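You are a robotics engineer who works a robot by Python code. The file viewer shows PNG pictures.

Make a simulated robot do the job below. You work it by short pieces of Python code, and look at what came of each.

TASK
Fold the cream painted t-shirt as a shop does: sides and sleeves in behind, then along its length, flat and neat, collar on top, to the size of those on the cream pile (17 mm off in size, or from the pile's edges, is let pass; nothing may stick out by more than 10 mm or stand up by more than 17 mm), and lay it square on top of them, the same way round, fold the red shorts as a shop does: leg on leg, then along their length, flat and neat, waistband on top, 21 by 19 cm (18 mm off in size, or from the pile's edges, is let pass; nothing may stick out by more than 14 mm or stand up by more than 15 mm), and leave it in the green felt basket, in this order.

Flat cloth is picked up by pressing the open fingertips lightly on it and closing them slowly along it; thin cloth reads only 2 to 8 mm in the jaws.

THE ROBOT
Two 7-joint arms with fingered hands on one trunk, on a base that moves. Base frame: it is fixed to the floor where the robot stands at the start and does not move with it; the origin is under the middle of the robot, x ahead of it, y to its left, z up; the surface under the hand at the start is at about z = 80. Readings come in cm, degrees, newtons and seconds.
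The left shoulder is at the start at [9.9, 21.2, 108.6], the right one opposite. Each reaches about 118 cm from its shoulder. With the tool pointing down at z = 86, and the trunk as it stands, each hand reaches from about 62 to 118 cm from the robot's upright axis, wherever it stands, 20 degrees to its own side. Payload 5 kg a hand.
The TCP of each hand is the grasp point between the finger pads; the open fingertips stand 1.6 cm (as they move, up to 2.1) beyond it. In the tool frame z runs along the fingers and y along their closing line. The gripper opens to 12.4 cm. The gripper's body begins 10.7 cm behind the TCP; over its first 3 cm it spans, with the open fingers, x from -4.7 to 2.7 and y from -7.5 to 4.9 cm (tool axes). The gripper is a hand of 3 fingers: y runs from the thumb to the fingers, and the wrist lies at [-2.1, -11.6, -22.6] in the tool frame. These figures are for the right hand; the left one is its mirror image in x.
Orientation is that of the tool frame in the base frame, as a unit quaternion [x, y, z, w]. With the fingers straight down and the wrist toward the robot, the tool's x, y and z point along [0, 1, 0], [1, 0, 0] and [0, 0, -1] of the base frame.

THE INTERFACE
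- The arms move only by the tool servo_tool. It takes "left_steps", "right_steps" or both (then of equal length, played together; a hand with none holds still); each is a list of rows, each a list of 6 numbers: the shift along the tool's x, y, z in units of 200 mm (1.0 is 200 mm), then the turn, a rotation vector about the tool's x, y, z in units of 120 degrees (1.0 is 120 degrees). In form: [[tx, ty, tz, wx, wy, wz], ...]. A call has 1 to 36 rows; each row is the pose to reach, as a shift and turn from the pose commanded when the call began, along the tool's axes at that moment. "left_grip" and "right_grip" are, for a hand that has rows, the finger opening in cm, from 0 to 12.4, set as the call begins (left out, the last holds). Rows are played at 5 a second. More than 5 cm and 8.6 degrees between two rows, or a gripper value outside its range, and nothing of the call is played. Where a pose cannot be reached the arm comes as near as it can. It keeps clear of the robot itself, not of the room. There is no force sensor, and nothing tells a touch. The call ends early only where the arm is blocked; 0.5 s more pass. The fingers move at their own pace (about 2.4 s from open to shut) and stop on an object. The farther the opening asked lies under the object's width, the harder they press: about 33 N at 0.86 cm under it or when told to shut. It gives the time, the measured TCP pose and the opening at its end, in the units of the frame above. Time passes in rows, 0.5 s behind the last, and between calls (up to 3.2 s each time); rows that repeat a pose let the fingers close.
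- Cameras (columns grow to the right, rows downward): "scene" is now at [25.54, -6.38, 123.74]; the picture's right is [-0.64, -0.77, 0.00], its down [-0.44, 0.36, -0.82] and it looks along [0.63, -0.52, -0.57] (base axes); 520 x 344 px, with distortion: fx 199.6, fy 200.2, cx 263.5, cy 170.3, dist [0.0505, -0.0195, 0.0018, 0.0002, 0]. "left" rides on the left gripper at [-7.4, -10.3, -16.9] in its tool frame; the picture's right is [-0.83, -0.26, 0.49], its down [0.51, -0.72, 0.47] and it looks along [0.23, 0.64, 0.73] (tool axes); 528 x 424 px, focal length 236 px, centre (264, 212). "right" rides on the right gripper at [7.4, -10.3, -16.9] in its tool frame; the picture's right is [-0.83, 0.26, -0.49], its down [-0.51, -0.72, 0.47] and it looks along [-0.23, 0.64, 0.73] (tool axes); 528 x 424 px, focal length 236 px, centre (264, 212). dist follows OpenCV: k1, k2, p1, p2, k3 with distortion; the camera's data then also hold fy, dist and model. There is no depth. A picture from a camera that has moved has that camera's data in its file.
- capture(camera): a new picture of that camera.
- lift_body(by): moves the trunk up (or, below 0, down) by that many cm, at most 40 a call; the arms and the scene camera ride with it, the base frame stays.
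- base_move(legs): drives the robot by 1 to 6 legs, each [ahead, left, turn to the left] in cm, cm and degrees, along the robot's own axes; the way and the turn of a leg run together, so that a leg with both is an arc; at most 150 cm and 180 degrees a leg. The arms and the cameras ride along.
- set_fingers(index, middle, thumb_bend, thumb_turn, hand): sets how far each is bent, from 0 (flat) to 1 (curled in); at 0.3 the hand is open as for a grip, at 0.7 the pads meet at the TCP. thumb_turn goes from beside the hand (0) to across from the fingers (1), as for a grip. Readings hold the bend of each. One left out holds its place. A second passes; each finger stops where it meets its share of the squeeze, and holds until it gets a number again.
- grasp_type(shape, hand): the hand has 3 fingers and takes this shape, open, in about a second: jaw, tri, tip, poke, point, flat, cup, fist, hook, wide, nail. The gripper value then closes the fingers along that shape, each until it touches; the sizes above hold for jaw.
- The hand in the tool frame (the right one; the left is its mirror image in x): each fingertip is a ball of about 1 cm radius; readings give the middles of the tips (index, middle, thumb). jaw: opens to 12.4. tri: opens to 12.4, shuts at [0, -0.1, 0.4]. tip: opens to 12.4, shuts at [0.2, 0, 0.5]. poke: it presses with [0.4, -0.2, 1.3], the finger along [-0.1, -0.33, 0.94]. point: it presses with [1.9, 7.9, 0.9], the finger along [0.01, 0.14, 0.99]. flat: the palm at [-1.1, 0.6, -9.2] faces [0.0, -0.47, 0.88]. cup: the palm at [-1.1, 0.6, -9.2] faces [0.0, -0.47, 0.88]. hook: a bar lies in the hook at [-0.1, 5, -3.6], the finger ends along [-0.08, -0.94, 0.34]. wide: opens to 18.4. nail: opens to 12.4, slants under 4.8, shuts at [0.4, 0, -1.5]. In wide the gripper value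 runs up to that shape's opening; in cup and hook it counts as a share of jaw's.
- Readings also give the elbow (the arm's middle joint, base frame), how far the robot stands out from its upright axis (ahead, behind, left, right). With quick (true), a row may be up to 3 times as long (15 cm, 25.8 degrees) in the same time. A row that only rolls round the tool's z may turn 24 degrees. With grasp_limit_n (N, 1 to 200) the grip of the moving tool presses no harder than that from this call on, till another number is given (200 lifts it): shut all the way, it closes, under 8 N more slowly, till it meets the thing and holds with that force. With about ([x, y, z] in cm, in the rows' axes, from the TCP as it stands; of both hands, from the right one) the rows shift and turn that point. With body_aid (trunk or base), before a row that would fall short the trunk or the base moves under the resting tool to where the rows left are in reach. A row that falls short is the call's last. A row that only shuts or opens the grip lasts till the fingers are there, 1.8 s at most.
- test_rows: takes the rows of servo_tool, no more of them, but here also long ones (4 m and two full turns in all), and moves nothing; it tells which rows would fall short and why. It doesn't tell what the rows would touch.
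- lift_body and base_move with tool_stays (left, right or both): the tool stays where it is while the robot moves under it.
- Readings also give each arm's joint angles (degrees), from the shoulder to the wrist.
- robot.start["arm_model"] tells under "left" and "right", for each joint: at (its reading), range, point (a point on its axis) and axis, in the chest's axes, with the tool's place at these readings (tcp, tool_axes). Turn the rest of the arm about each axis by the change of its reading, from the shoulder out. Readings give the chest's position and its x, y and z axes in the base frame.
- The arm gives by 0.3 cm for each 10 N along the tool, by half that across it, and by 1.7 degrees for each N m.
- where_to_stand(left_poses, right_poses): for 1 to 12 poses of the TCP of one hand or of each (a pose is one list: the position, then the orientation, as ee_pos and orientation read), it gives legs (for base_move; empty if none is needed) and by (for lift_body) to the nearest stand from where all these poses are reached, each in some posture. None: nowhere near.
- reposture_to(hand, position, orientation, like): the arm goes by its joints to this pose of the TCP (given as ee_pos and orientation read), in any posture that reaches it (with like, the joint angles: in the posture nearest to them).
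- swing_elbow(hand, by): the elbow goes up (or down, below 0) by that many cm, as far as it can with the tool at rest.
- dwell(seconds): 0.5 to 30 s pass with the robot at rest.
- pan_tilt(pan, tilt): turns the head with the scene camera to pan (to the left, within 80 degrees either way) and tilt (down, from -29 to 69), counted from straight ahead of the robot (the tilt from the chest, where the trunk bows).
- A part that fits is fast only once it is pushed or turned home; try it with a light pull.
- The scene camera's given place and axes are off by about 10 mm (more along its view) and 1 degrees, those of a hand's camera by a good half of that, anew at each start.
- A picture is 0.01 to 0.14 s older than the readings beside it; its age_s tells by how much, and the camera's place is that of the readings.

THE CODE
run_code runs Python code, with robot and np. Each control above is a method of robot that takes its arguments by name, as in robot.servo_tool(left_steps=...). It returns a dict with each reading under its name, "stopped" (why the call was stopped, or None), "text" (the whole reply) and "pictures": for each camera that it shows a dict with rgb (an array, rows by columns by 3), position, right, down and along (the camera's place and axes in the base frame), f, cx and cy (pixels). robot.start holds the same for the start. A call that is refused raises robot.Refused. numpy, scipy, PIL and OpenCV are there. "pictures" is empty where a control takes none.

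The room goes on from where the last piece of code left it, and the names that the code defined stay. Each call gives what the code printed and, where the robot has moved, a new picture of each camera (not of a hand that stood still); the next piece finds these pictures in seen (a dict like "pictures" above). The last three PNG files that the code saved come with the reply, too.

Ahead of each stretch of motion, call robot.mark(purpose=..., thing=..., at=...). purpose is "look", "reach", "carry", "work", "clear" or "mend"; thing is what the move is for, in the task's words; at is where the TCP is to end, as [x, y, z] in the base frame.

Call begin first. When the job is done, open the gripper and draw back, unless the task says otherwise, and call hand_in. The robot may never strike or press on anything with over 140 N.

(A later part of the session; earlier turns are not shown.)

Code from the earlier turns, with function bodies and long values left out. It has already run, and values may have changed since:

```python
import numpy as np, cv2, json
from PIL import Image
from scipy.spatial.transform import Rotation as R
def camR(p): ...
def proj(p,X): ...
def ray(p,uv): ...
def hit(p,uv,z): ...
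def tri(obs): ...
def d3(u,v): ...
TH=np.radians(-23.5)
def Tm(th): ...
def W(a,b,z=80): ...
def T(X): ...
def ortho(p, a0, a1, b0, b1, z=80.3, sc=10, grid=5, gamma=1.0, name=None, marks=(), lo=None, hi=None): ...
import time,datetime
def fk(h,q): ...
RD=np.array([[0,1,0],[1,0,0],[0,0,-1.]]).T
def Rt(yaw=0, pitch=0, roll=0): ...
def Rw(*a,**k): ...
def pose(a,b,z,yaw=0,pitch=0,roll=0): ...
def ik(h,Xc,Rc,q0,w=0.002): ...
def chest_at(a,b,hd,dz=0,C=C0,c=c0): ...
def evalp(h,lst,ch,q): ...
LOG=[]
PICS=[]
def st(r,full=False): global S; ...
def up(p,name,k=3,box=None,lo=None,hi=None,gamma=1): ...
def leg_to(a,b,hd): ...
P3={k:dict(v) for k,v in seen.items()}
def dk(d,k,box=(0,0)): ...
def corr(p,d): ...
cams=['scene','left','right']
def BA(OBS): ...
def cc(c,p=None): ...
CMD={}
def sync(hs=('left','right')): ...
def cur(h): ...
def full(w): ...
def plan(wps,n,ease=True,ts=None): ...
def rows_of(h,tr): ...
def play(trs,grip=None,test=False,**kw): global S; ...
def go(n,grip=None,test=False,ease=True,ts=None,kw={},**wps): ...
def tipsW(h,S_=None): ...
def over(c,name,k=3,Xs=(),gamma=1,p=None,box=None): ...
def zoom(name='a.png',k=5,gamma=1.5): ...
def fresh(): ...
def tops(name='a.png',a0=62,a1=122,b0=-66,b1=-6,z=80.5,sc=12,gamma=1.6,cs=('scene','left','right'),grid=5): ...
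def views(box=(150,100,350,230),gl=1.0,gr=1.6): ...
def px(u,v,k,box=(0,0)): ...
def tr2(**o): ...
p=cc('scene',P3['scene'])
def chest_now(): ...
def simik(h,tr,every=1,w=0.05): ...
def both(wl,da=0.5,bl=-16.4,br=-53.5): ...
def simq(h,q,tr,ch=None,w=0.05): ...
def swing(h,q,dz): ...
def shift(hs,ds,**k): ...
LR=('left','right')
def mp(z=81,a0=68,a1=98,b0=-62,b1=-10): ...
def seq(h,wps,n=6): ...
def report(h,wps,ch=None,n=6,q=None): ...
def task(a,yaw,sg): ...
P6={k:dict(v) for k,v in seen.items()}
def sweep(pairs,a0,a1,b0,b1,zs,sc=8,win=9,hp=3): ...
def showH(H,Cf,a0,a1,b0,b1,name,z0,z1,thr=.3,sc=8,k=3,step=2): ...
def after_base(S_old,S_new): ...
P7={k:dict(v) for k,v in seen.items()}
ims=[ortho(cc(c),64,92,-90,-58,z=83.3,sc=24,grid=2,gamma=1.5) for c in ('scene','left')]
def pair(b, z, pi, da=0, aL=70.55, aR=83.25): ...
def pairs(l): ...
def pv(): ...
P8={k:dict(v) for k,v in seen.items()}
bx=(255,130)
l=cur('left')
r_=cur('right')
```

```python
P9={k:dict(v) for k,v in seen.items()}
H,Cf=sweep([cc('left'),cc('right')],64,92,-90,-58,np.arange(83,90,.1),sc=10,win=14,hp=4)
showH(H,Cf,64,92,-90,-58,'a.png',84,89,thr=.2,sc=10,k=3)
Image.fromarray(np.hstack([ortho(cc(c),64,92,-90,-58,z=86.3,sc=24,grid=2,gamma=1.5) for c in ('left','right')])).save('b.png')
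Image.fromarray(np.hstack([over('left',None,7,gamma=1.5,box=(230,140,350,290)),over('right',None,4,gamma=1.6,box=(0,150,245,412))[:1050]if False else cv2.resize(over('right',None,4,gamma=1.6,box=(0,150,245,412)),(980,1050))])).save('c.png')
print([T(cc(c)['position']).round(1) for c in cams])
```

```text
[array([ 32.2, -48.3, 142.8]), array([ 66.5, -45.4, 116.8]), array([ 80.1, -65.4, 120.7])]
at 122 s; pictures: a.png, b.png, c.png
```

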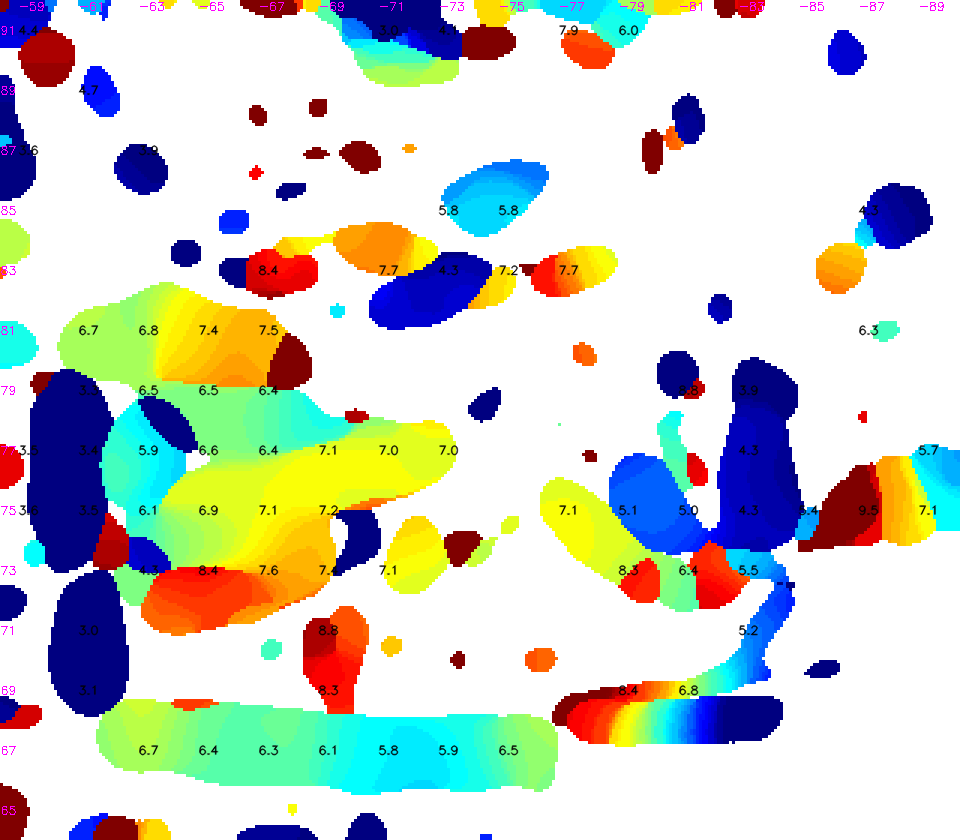

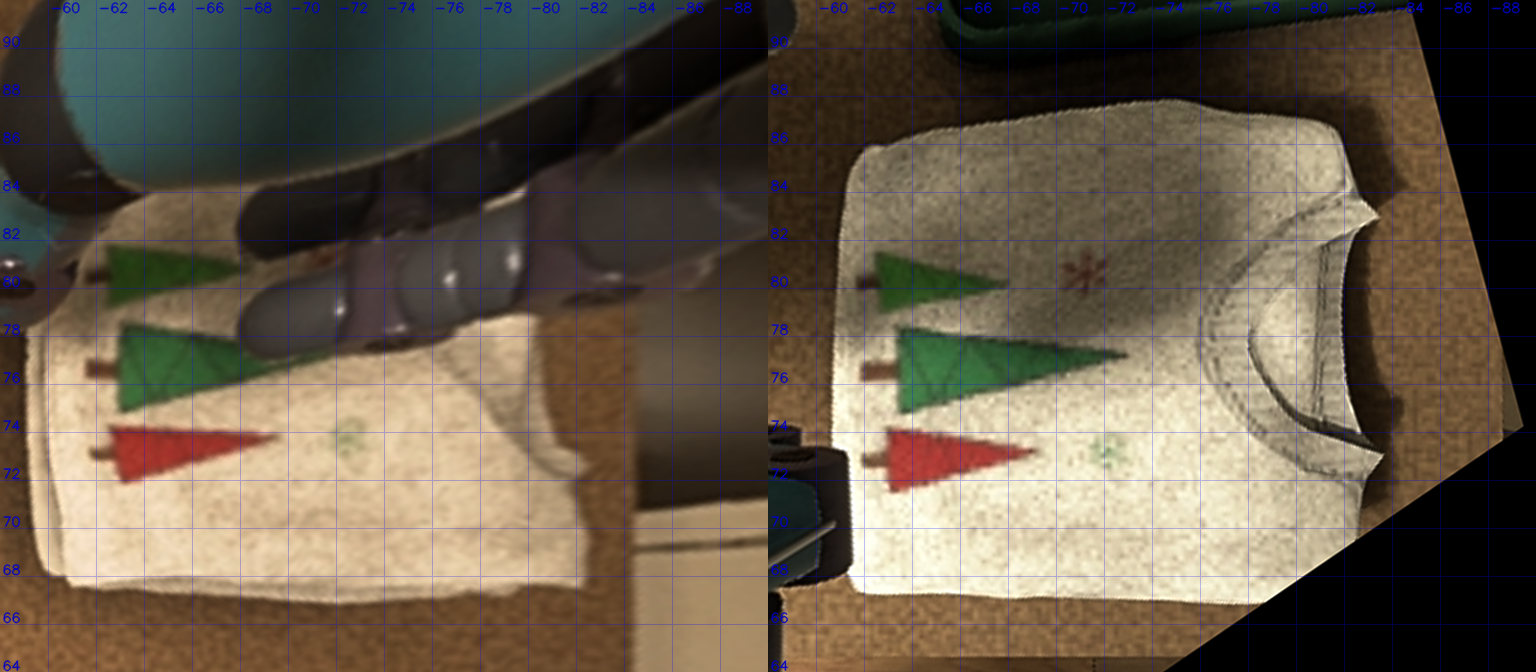

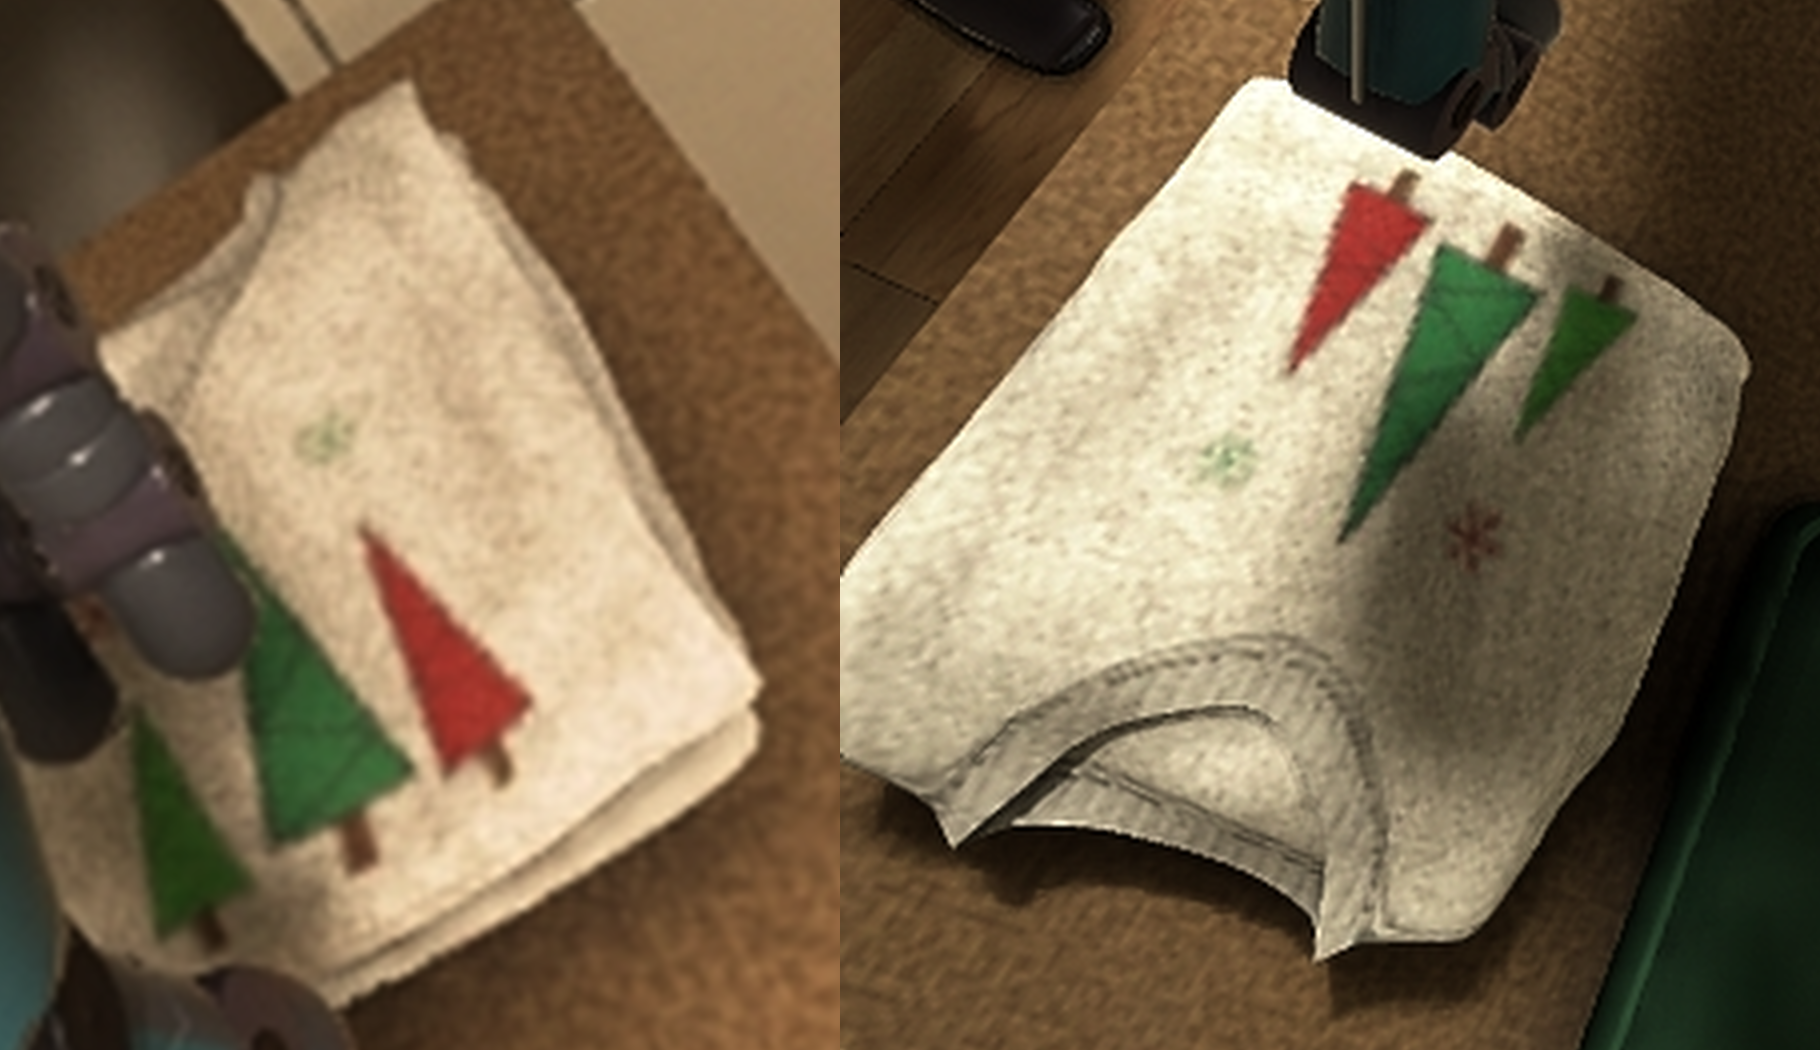

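```python
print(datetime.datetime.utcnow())
lst=[(i,c,p) for i,c,p in PICS if c in('left','right')]
print([(LOG[i]['t'],c,T(p['position']).round().tolist()) for i,c,p in lst if 60<LOG[i]['t']<101])
def getp(t,c): return [p for i,cc_,p in PICS if cc_==c and abs(LOG[i]['t']-t)<.06][-1]
ims=[ortho(cc('right',getp(65.7,'right')),64,92,-90,-58,z=83.0,sc=24,grid=2,gamma=1.8),ortho(cc('right',getp(71.3,'right')),64,92,-90,-58,z=83.0,sc=24,grid=2,gamma=1.8),
     ortho(cc('left',P7['left']),64,92,-90,-58,z=83.0,sc=24,grid=2,gamma=1.5),ortho(cc('right',P9['right']),64,92,-90,-58,z=86,sc=24,grid=2,gamma=1.3)]
Image.fromarray(np.vstack([np.hstack(ims[:2]),np.hstack(ims[2:])])).save('a.png')
p=cc('left',P8['left'])
for uv in [(290,205),(275,214),(262,221),(172,288),(160,300)]:
    d=T(ray(p,uv)); o=T(p['position']); print(uv,[(o+d*(b-o[1])/d[1]).round(1) for b in (-70,-76,-82)])
```

```text
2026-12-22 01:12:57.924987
[]
Traceback (most recent call last):
  File "code63", line 6, in <module>
    ims=[ortho(cc('right',getp(65.7,'right')),64,92,-90,-58,z=83.0,sc=24,grid=2,gamma=1.8),ortho(cc('right',getp(71.3,'right')),64,92,-90,-58,z=83.0,sc=24,grid=2,gamma=1.8),
                          ~~~~^^^^^^^^^^^^^^
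  File "code63", line 5, in getp
    def getp(t,c): return [p for i,cc_,p in PICS if cc_==c and abs(LOG[i]['t']-t)<.06][-1]
                          ~~~~~~~~~~~~~~~~~~~~~~~~~~~~~~~~~~~~~~~~~~~~~~~~~~~~~~~~~~~~^^^^
IndexError: list index out of range
at 122 s; pictures: none, as the robot has not moved
```

```python
HIST=[]
def fresh():
    for c in ('left','right','scene'):
        seen[c]=robot.capture(camera=c)['pictures'][c]
    HIST.append((S['t'],{k:dict(v) for k,v in seen.items()}))
ims=[ortho(cc('right',P6['right']),64,92,-90,-58,z=83.0,sc=24,grid=2,gamma=1.8),ortho(cc('right',P3['right']),64,92,-90,-58,z=83.0,sc=24,grid=2,gamma=1.8),
     ortho(cc('left',P7['left']),64,92,-90,-58,z=83.0,sc=24,grid=2,gamma=1.5),ortho(cc('right',P9['right']),64,92,-90,-58,z=86,sc=24,grid=2,gamma=1.3)]
Image.fromarray(np.vstack([np.hstack(ims[:2]),np.hstack(ims[2:])])).save('a.png')
p=cc('left',P8['left'])
for uv in [(290,205),(275,214),(262,221),(172,288),(160,300)]:
    d=T(ray(p,uv)); o=T(p['position']); print(uv,[(o+d*(b-o[1])/d[1]).round(1) for b in (-70,-76,-82)])
print([T(cc('right',q['right'])['position']).round(1) for q in (P6,P3)],T(cc('left',P7['left'])['position']))
```

```text
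(290, 205) [array([ 66.3, -70. ,  88.8]), array([ 67., -76.,  88.]), array([ 67.8, -82. ,  87.2])]
(275, 214) [array([ 68.1, -70. ,  88.8]), array([ 69.4, -76. ,  88. ]), array([ 70.6, -82. ,  87.2])]
(262, 221) [array([ 69.7, -70. ,  88.9]), array([ 71.4, -76. ,  88.1]), array([ 73. , -82. ,  87.3])]
(172, 288) [array([ 83.9, -70. ,  87.7]), array([ 89.1, -76. ,  86.5]), array([ 94.2, -82. ,  85.4])]
(160, 300) [array([ 86.4, -70. ,  87.1]), array([ 92.1, -76. ,  85.9]), array([ 97.9, -82. ,  84.6])]
[array([ 87.9, -41.3, 114.9]), array([ 70.8, -45.9, 123.2])] [ 67.21101738 -35.79444363 124.80365154]
at 122 s; pictures: a.png
```

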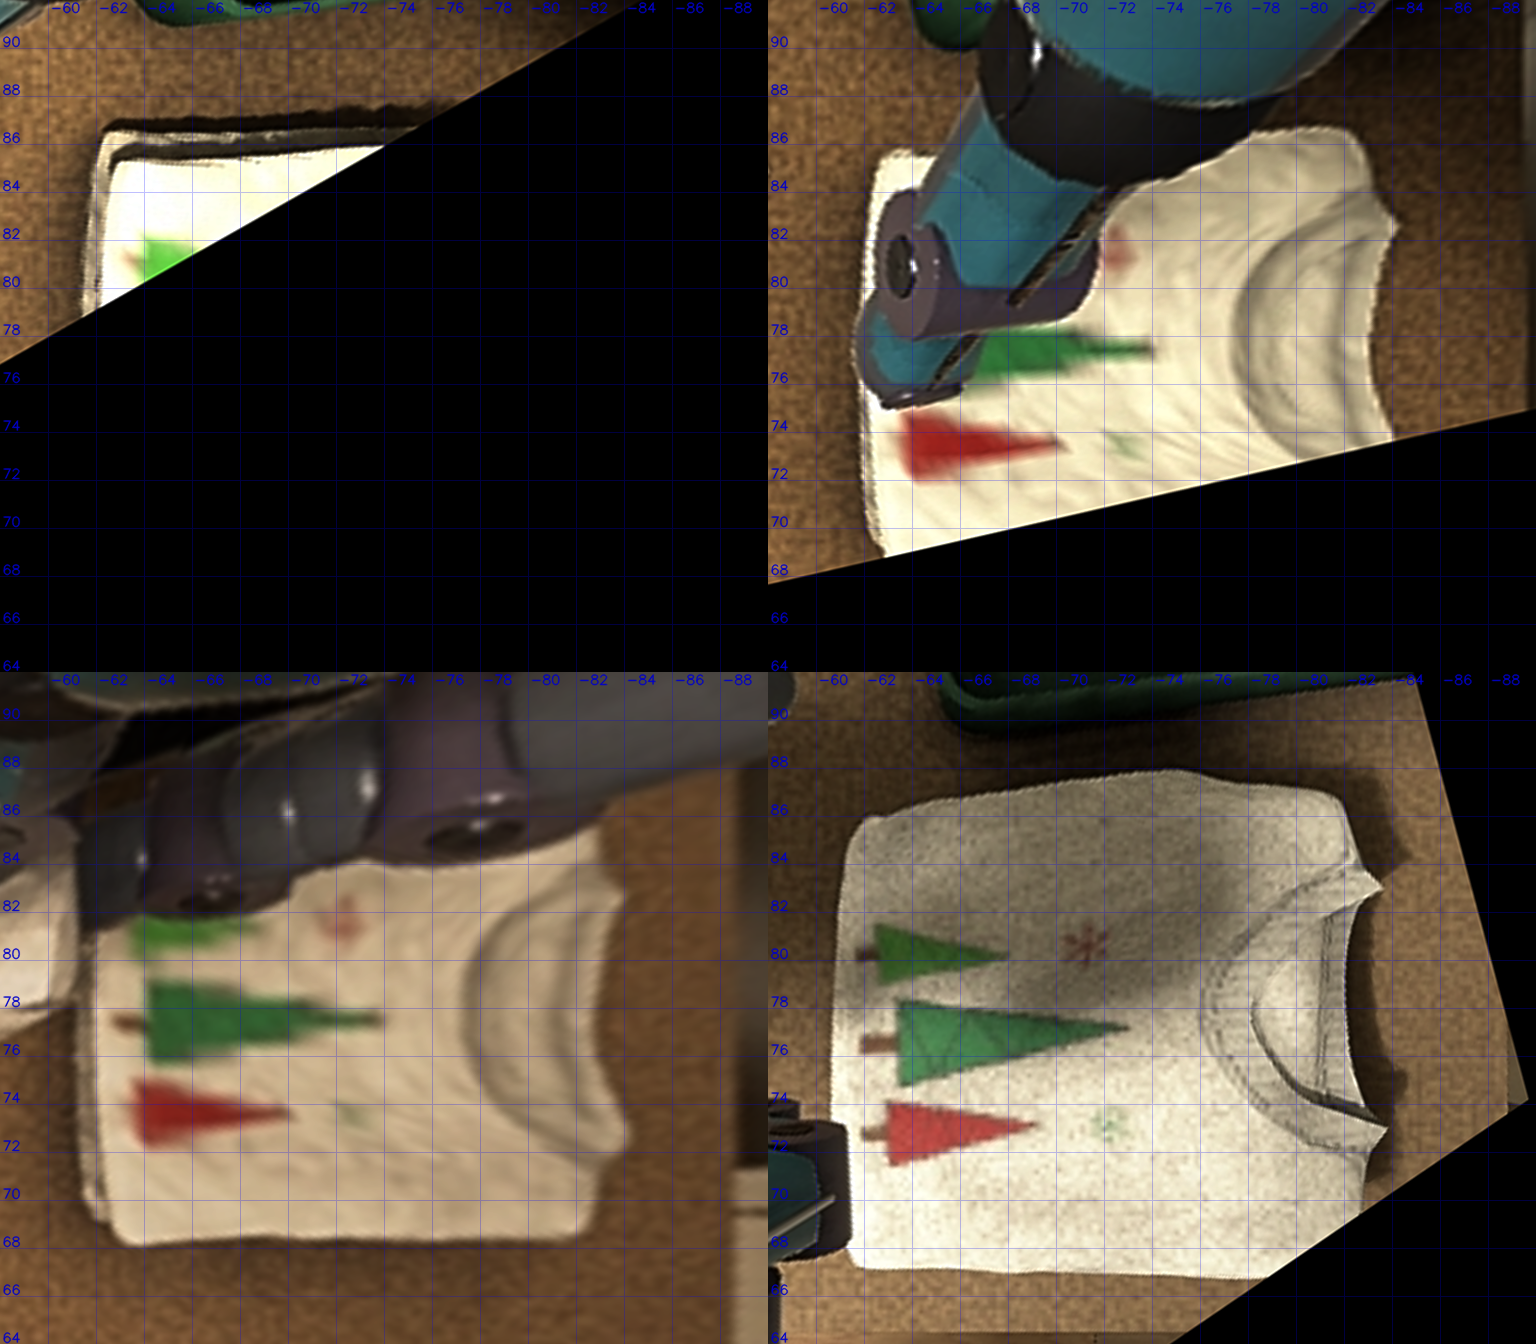

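```python
bx=(255,130)
print('near shoulder',tr2(left=px(405,82,7,(230,140)),scene=px(997,745,10,bx)))
print('near hem',tr2(left=px(458,138,7,(230,140)),scene=px(957,785,10,bx)))
print('far shoulder',tr2(right=(157.5,383),scene=px(792,350,10,bx)))
print('far tip',tr2(right=(120,389.5),scene=px(866,428,10,bx)),'near tip',tr2(right=(28.5,361),scene=px(978,648,10,bx)),tr2(right=(28.5,361),left=px(265,175,7,(230,140))))
print('gfl',tr2(right=(96.5,265),left=px(327,437,7,(230,140))),'rtip',tr2(right=(112.3,243.5),left=px(362,525,7,(230,140))))
up(seen['scene'],'a.png',16,box=(300,155,370,220),gamma=1.5)
```

```text
near shoulder (array([ 67.7, -82.4,  86.4]), [[-0.9, -0.4], [-0.3, 0.5]])
near hem (array([ 67.4, -81.4,  84.5]), [[-1.3, -0.6], [-0.5, 0.7]])
far shoulder (array([ 86.7, -81.7,  86.4]), [[-1.2, 2.0], [-0.6, 0.1]])
far tip (array([ 83.2, -83.9,  85.4]), [[-0.3, 0.5], [-0.1, 0.0]]) near tip (array([ 72.8, -84.4,  85. ]), [[-0.3, 0.3], [-0.1, 0.0]]) (array([ 72.7, -84.7,  84.3]), [[0.1, -0.0], [0.0, -0.0]])
gfl (array([ 73.4, -72. ,  87. ]), [[1.1, -0.1], [0.3, -0.6]]) rtip (array([ 73.5, -69.1,  87. ]), [[1.0, -0.1], [0.3, -0.6]])
at 122 s; pictures: a.png
```

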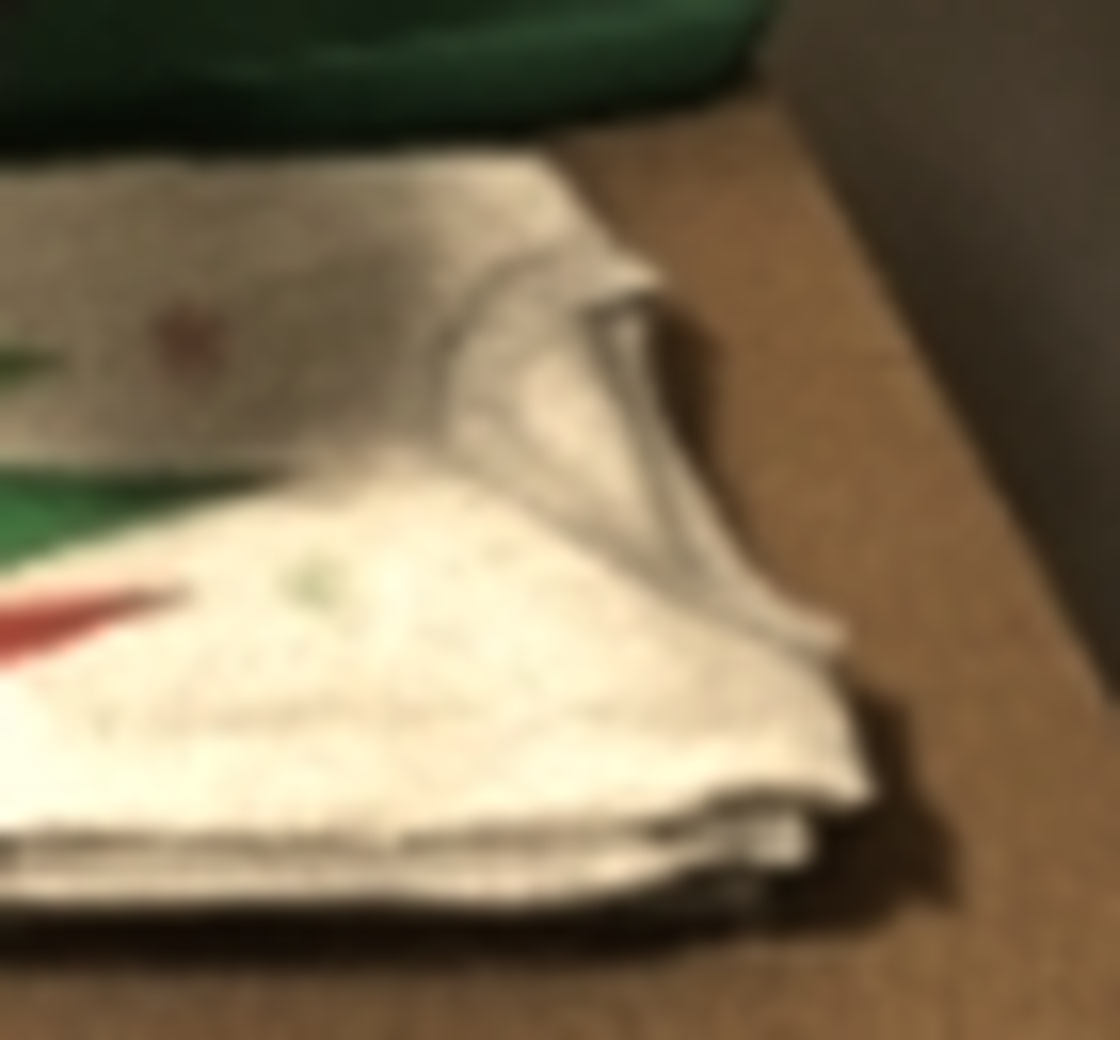

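```python
print(Rt(0,0,30)[:,2],Rt(-25,0,30)[:,2])
def Rtilt(yaw,tb=0,ta=0):
    # tool turned by yaw, then leaned about the table's axes: tb>0 tips toward -b (right), ta>0 tips toward +a
    M=R.from_euler('x',-tb,degrees=True).as_matrix()@R.from_euler('y',-ta,degrees=True).as_matrix()@Rt(yaw)
    e=R.from_matrix(RD.T@M).as_euler('ZXY',degrees=True); return (-e[0],-e[1],e[2])
print(Rt(*Rtilt(-25,30))[:,2],Rt(*Rtilt(0,0,30))[:,2])
def fl(a,yaw): return [(a,-80.5,92,yaw,0,0),(a,-80.5,86.6,yaw,0,0),(a,-74,97,*Rtilt(yaw,15)),(a,-60,102,*Rtilt(yaw,35)),(a,-44,93,*Rtilt(yaw,45)),(a,-17,85,*Rtilt(yaw,45))]
for h,a,yw in (('left',69,-25),('right',85.5,25)):
    o=simq(h,S[h+'_joint angles'],seq(h,fl(a,yw)))
    for w,x in zip(fl(a,yw),o[5::6]): print(h,np.round(w),x[0].round(0),'err %.1f marg %.0f'%(x[1],x[2]),'elb',x[3][3].round(0),'fore',x[3][4].round(0),'wr',x[3][5].round(0))
```

```text
[ 0.         0.5       -0.8660254] [ 0.21130913  0.45315389 -0.8660254 ]
[-1.16048942e-16 -5.00000000e-01 -8.66025404e-01] [ 0.5        0.        -0.8660254]
left [ 69. -80.  92. -25.   0.   0.] [ 83.  -0. -79. 100.  28. -89.  64.] err 0.1 marg 23 elb [ 59. -30. 105.] fore [ 61. -45. 107.] wr [ 59. -74. 115.]
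left [ 69. -80.  87. -25.   0.   0.] [ 80.   0. -82.  97.  25. -85.  65.] err 0.0 marg 23 elb [ 58. -30. 103.] fore [ 60. -44. 104.] wr [ 59. -74. 109.]
left [ 69. -74.  97. -24.   6. -14.] [ 80.  13. -73. 114.  28. -80.  68.] err 0.0 marg 30 elb [ 57. -19. 104.] fore [ 60. -33. 107.] wr [ 59. -62. 117.]
left [ 69. -60. 102. -21.  14. -32.] [ 71.  36. -61. 129.  35. -58.  69.] err 0.1 marg 15 elb [ 48.  -1. 103.] fore [ 54. -14. 106.] wr [ 59. -42. 117.]
left [ 69. -44.  93. -18.  17. -42.] [ 59.  59. -61. 125.  43. -21.  60.] err 0.1 marg 19 elb [ 34.  13. 108.] fore [ 44.   2. 105.] wr [ 59. -23. 104.]
left [ 69. -17.  85. -18.  17. -42.] [ 101.   78. -120.  106.   22.   23.   85.] err 0.2 marg 27 elb [ 29.  20. 124.] fore [ 40.  17. 115.] wr [59.  4. 96.]
right [ 86. -80.  92.  25.   0.   0.] [ 74.  62. -57. 102.  66. -55.  12.] err 0.2 marg 42 elb [  38. -110.  114.] fore [  51. -105.  114.] wr [ 76. -87. 115.]
right [ 86. -80.  87.  25.   0.   0.] [ 71.  61. -58. 100.  63. -51.  12.] err 0.0 marg 44 elb [  38. -109.  113.] fore [  51. -104.  111.] wr [ 76. -87. 109.]
right [ 86. -74.  97.  24.  -6. -14.] [ 83.  54. -61. 109.  51. -75.  21.] err 0.0 marg 35 elb [  45. -106.  115.] fore [ 56. -97. 116.] wr [ 76. -75. 121.]
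right [ 86. -60. 102.  21. -14. -32.] [  94.   33.  -72.  106.   39. -102.   26.] err 0.0 marg 13 elb [ 57. -92. 116.] fore [ 66. -80. 118.] wr [ 76. -53. 124.]
right [ 86. -44.  93.  18. -17. -42.] [  93.   12.  -83.   90.   31. -106.   31.] err 0.0 marg 9 elb [ 62. -75. 113.] fore [ 69. -62. 113.] wr [ 76. -33. 114.]
right [ 86. -17.  85.  18. -17. -42.] [ 91. -23. -88.  45.  28. -93.  32.] err 1.1 marg 0 elb [ 57. -47. 113.] fore [ 65. -35. 110.] wr [ 75.  -7. 106.]
at 122 s; pictures: none, as the robot has not moved
```

```python
robot.mark(purpose='mend',thing='cream t-shirt, open the cross fold to narrow it',at=list(W(85.9,-79.1,86.9)))
go(18,grip=5.0,left=[(70.5,-68,98,-55),(69.4,-79.9,90.8,-25)],right=[(87,-74,99,55,-10),(85.9,-79.1,90.8,25)]);
fresh()
def marks(h,zs):
    tp=tipsW(h); out=list(tp)
    for z in zs:
        q=tp.copy(); q[:,2]=z; out+=list(q)
    return out
Image.fromarray(np.hstack([over('left',None,3,marks('left',[86.4]),gamma=1.3,box=(180,110,500,424)),over('right',None,3,marks('right',[86.4])+marks('left',[86.4]),gamma=1.3,box=(0,110,340,424))])).save('a.png')
```

```text
t 125.9 stopped None wall 6s ["left joints allow a turn about the tool's z of", "right joints allow a turn about the tool's z of"]
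  left [ 69.62 -80.22  90.84] err [ 0.22 -0.32  0.04] rot [0.2 0.1 0.3] w 4.96 tipz [90.33 90.32 90.57] tips [[-0.87, 3.53, 0.5], [1.64, 3.57, 0.51], [-0.05, -3.59, 0.28]] elb [ 60. -30. 107.] q [ 86.   1. -83.  99.  30. -86.  67.]
  right [ 86.04 -79.4   90.66] err [ 0.14 -0.3  -0.14] rot [-0.1  0.1  0.2] w 4.87 tipz [90.18 90.14 90.24] tips [[0.91, 3.36, 0.49], [-1.51, 3.42, 0.52], [-0.06, -3.5, 0.41]] elb [  39. -109.  113.] q [ 74.  61. -58. 102.  64. -55.  13.]
at 126 s; pictures: scene, right, left, a.png
```

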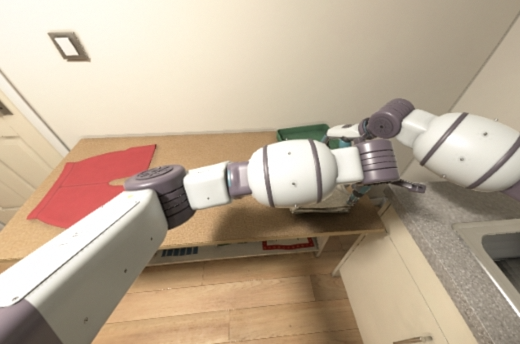

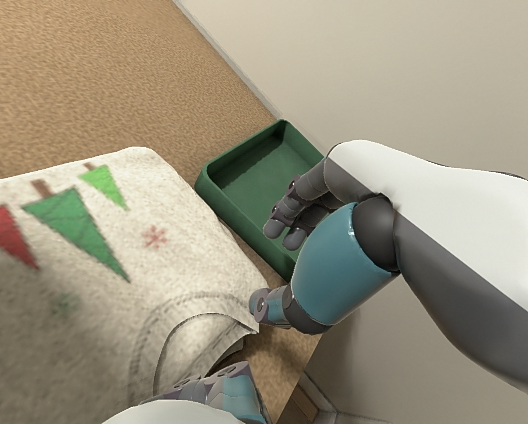

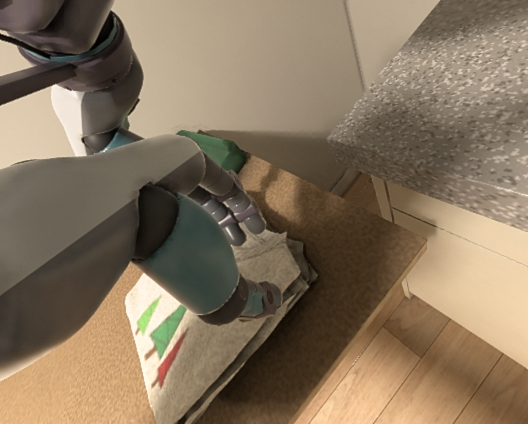

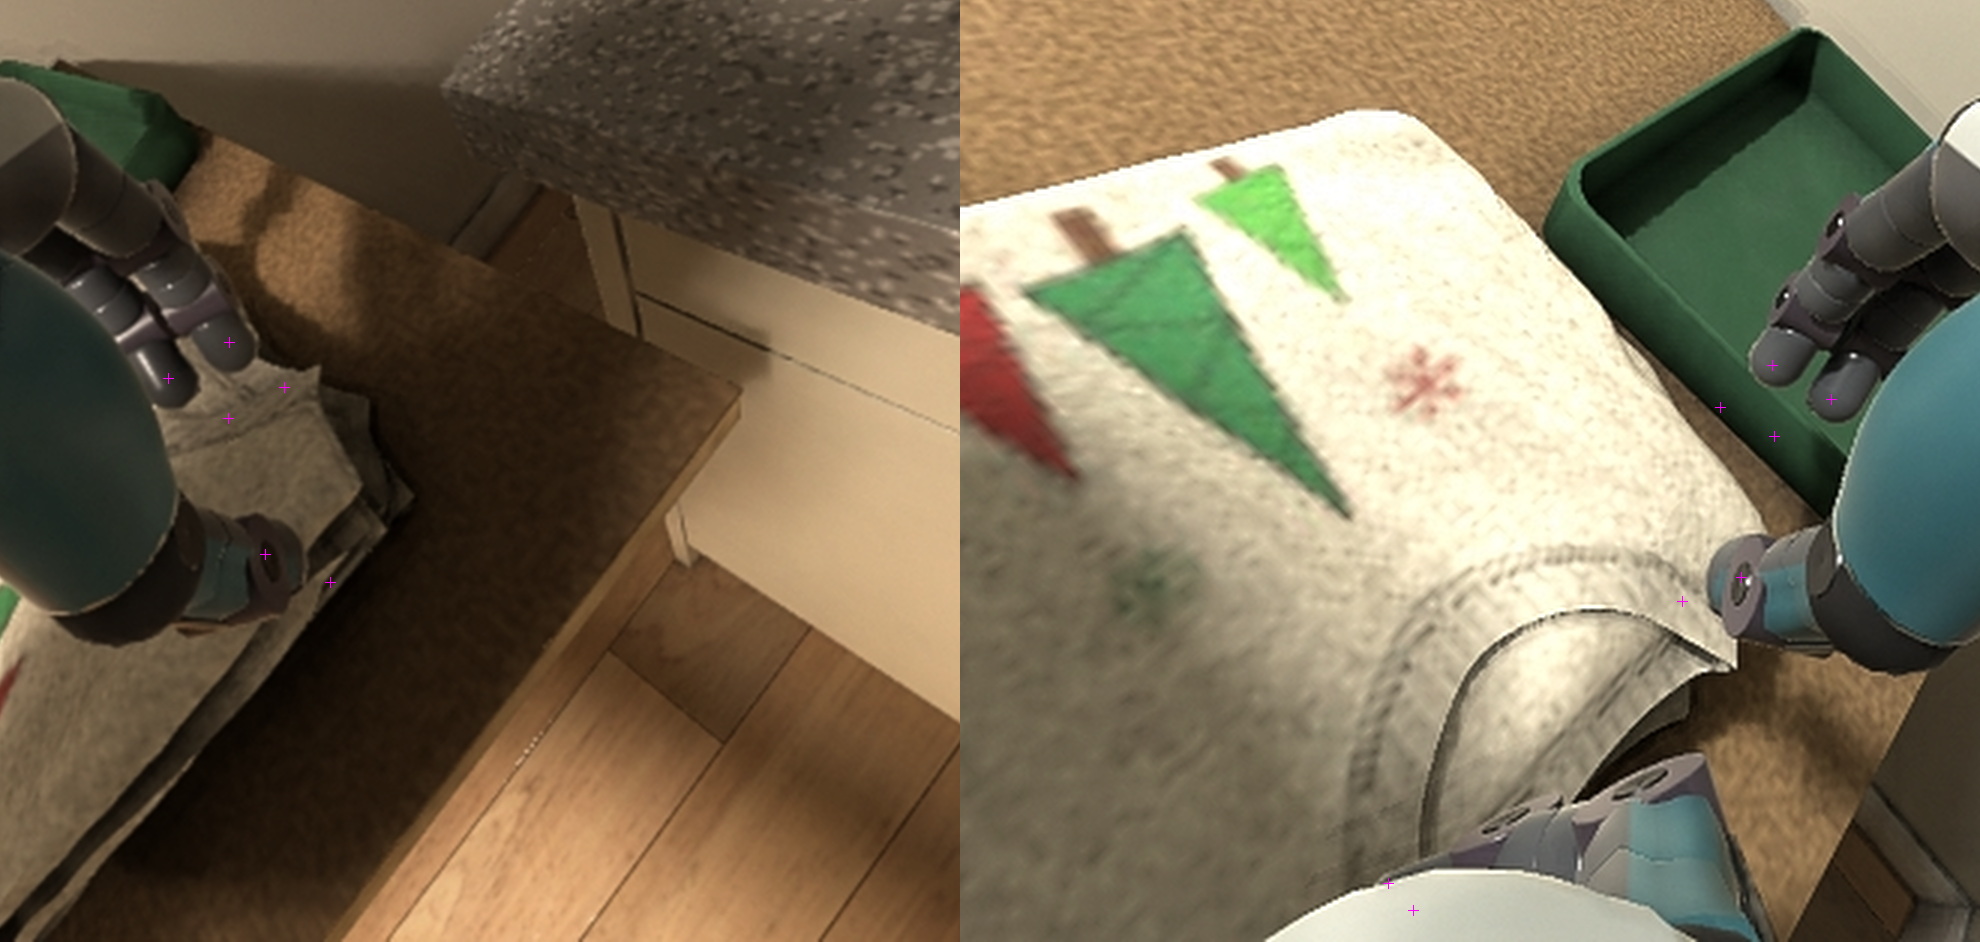

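```python
CMD['left']=(CMD['left'][0]+Tm(TH)@np.array([.08,-.23,.04]),CMD['left'][1]); CMD['right']=(CMD['right'][0]+Tm(TH)@np.array([.06,-.15,-.08]),CMD['right'][1])
H,Cf=sweep([cc('right',P9['right']),cc('right')],64,92,-90,-58,np.arange(83,90,.1),sc=10,win=12,hp=4)
showH(H,Cf,64,92,-90,-58,'a.png',84,89,thr=.25,sc=10,k=4)
over('left','b.png',9,gamma=.7,box=(230,200,340,350));
```

```text
at 126 s; pictures: a.png, b.png
```

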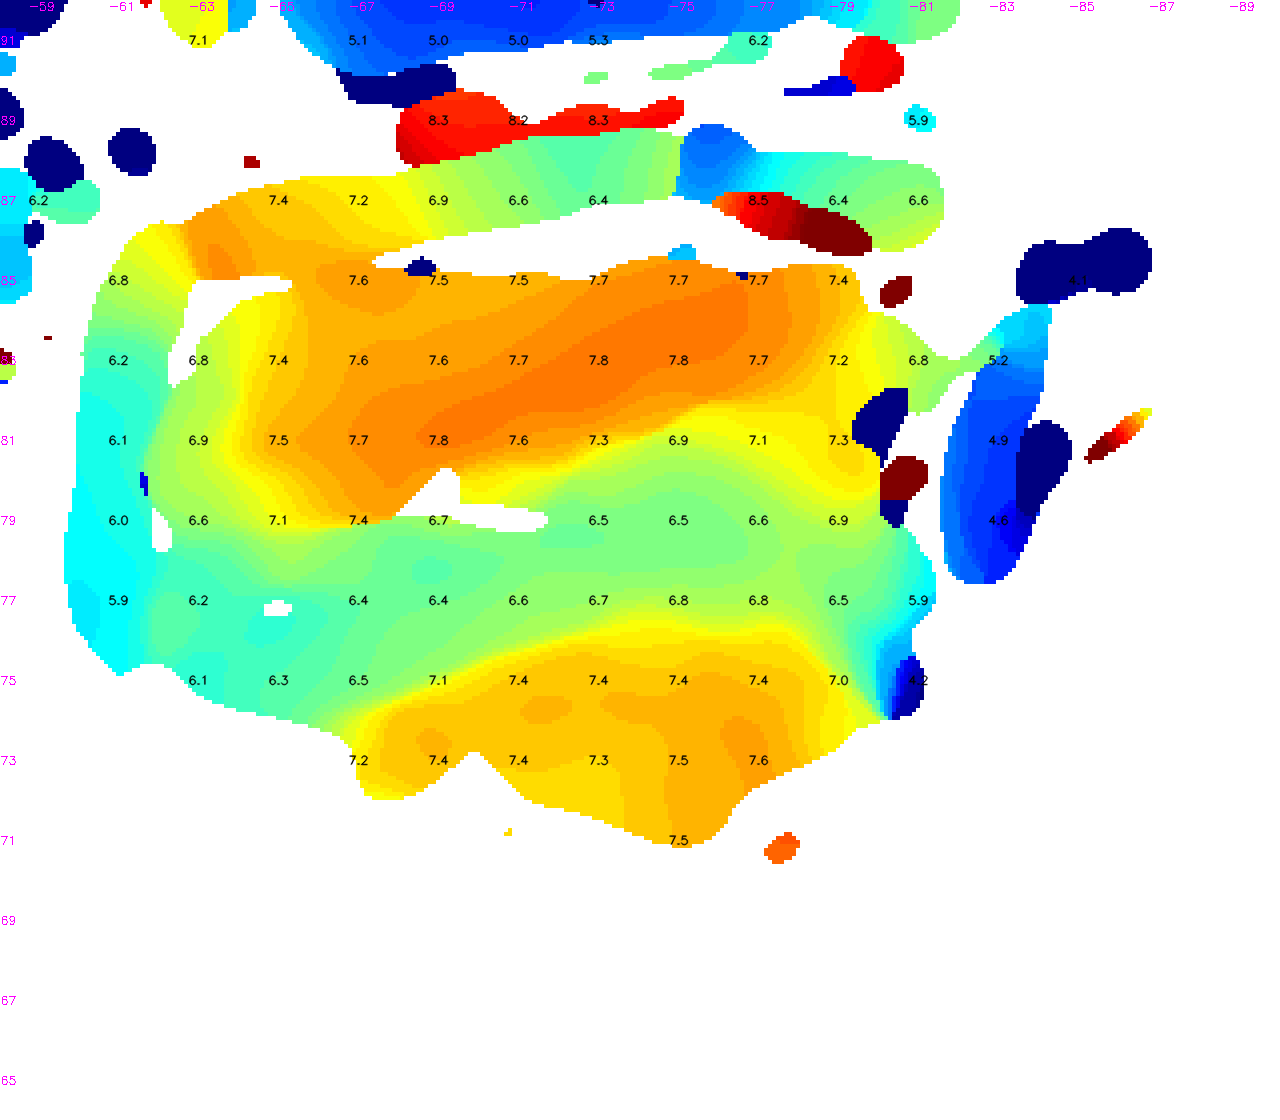

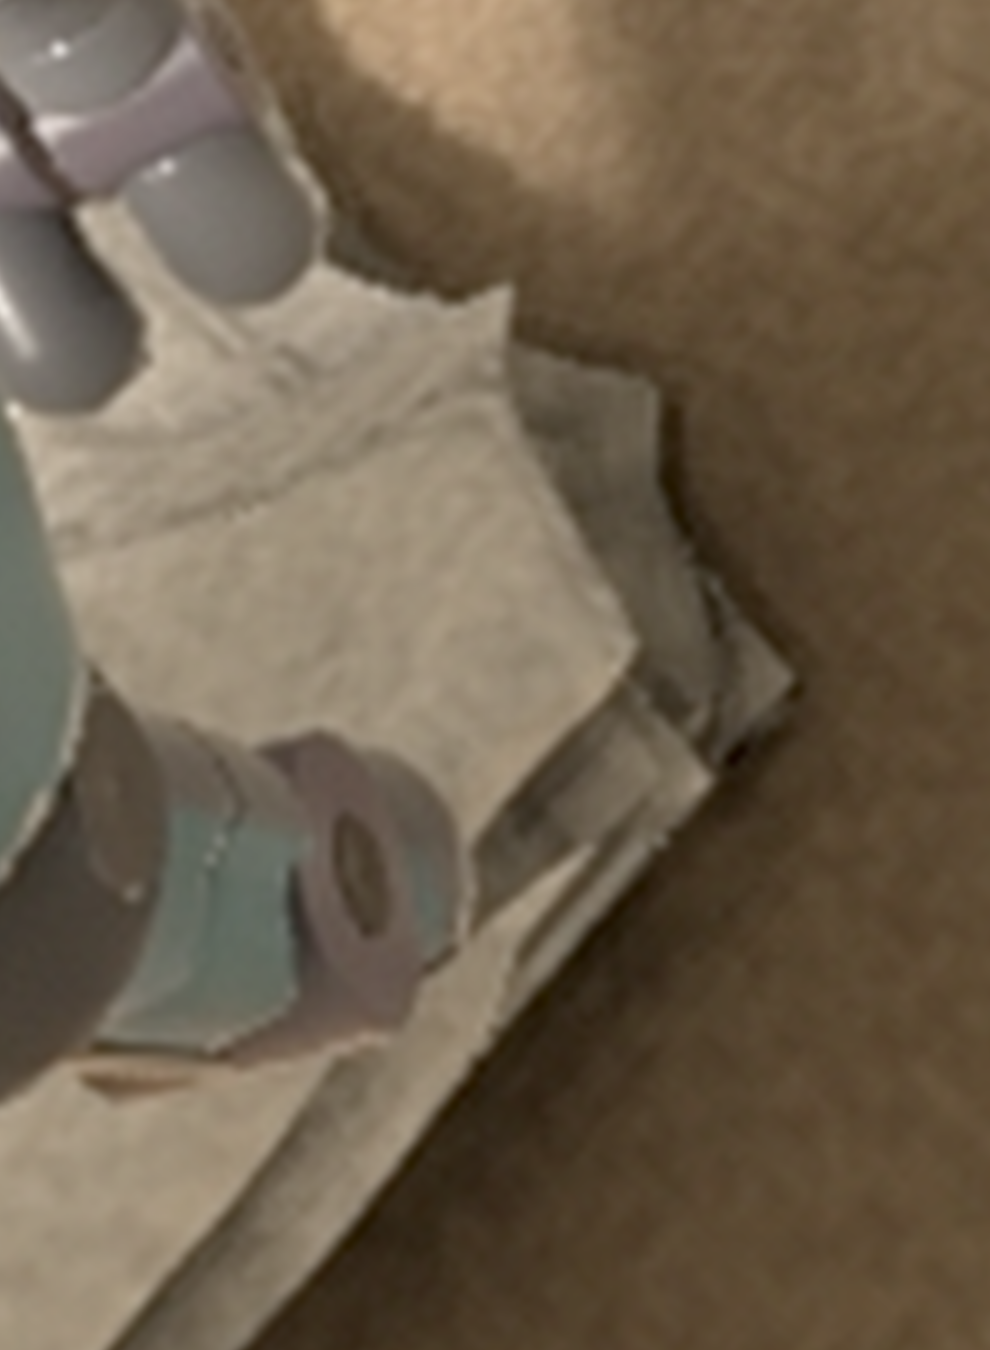

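```python
go(5,left=[(69.4,-79.9,86.6,-25,1)],right=[(85.9,-79.1,86.6,25)]);
def ydir(h): return Rt(*cur(h)[3:])[:,1]
def close_shift(sh,prof=(.2,.42,.64,.85,1,1,1),dz=0,grip=0,**k):
    # sh: hand -> shift along its own y while the fingers close
    ds={h:[tuple(ydir(h)*np.array([1,1,0])*d*f+np.array([0,0,dz*f])) for f in prof] for h,d in sh.items()}
    return shift(tuple(sh),ds,grip=grip,**k)
close_shift(dict(left=-1.5,right=1.5));
def hv(name='a.png',gl=.9,gr=1.3,k=3,bl=(180,110,500,424),br=(0,110,340,424)):
    Image.fromarray(np.hstack([over('left',None,k,gamma=gl,box=bl),over('right',None,k,gamma=gr,box=br)])).save(name)
fresh(); hv(k=5,bl=(200,170,380,370),br=(160,170,340,370))
```

```text
t 127.4 stopped None wall 16s ["left joints allow a turn about the tool's z of", "right joints allow a turn about the tool's z of"]
  left [ 69.47 -79.93  86.6 ] err [ 0.07 -0.03  0.  ] rot [ 0.1 -0.1 -0.2] w 4.96 tipz [86.16 86.08 86.26] tips [[-0.87, 3.53, 0.5], [1.58, 3.42, 0.57], [-0.05, -3.59, 0.28]] elb [ 59. -29. 105.] q [ 84.   2. -85.  98.  26. -83.  69.]
  right [ 85.89 -78.99  86.49] err [-0.01  0.11 -0.11] rot [0. 0. 0.] w 4.87 tipz [86.   85.97 86.08] tips [[0.91, 3.36, 0.49], [-1.51, 3.42, 0.52], [-0.06, -3.5, 0.41]] elb [  39. -109.  112.] q [ 72.  60. -60. 100.  62. -51.  14.]
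t 129.4 stopped None wall 52s ["left joints allow a turn about the tool's z of", "right joints allow a turn about the tool's z of"]
  left [ 68.12 -79.13  86.73] err [0.08 0.14 0.13] rot [ 0.1 -0.1 -0.2] w 0.53 tipz [86.31 86.28 86.24] tips [[-0.9, 0.92, 0.44], [1.61, 1.23, 0.47], [0.01, -1.61, 0.46]] elb [ 59. -28. 105.] q [ 83.   2. -86. 100.  26. -84.  70.]
  right [ 87.36 -78.41  86.62] err [0.1  0.06 0.02] rot [0. 0. 0.] w 0.68 tipz [86.13 86.15 86.26] tips [[0.81, 1.61, 0.49], [-1.51, 0.79, 0.47], [0.07, -1.53, 0.36]] elb [  39. -108.  112.] q [ 73.  58. -60.  98.  62. -52.  13.]
at 130 s; pictures: scene, right, left, a.png
```

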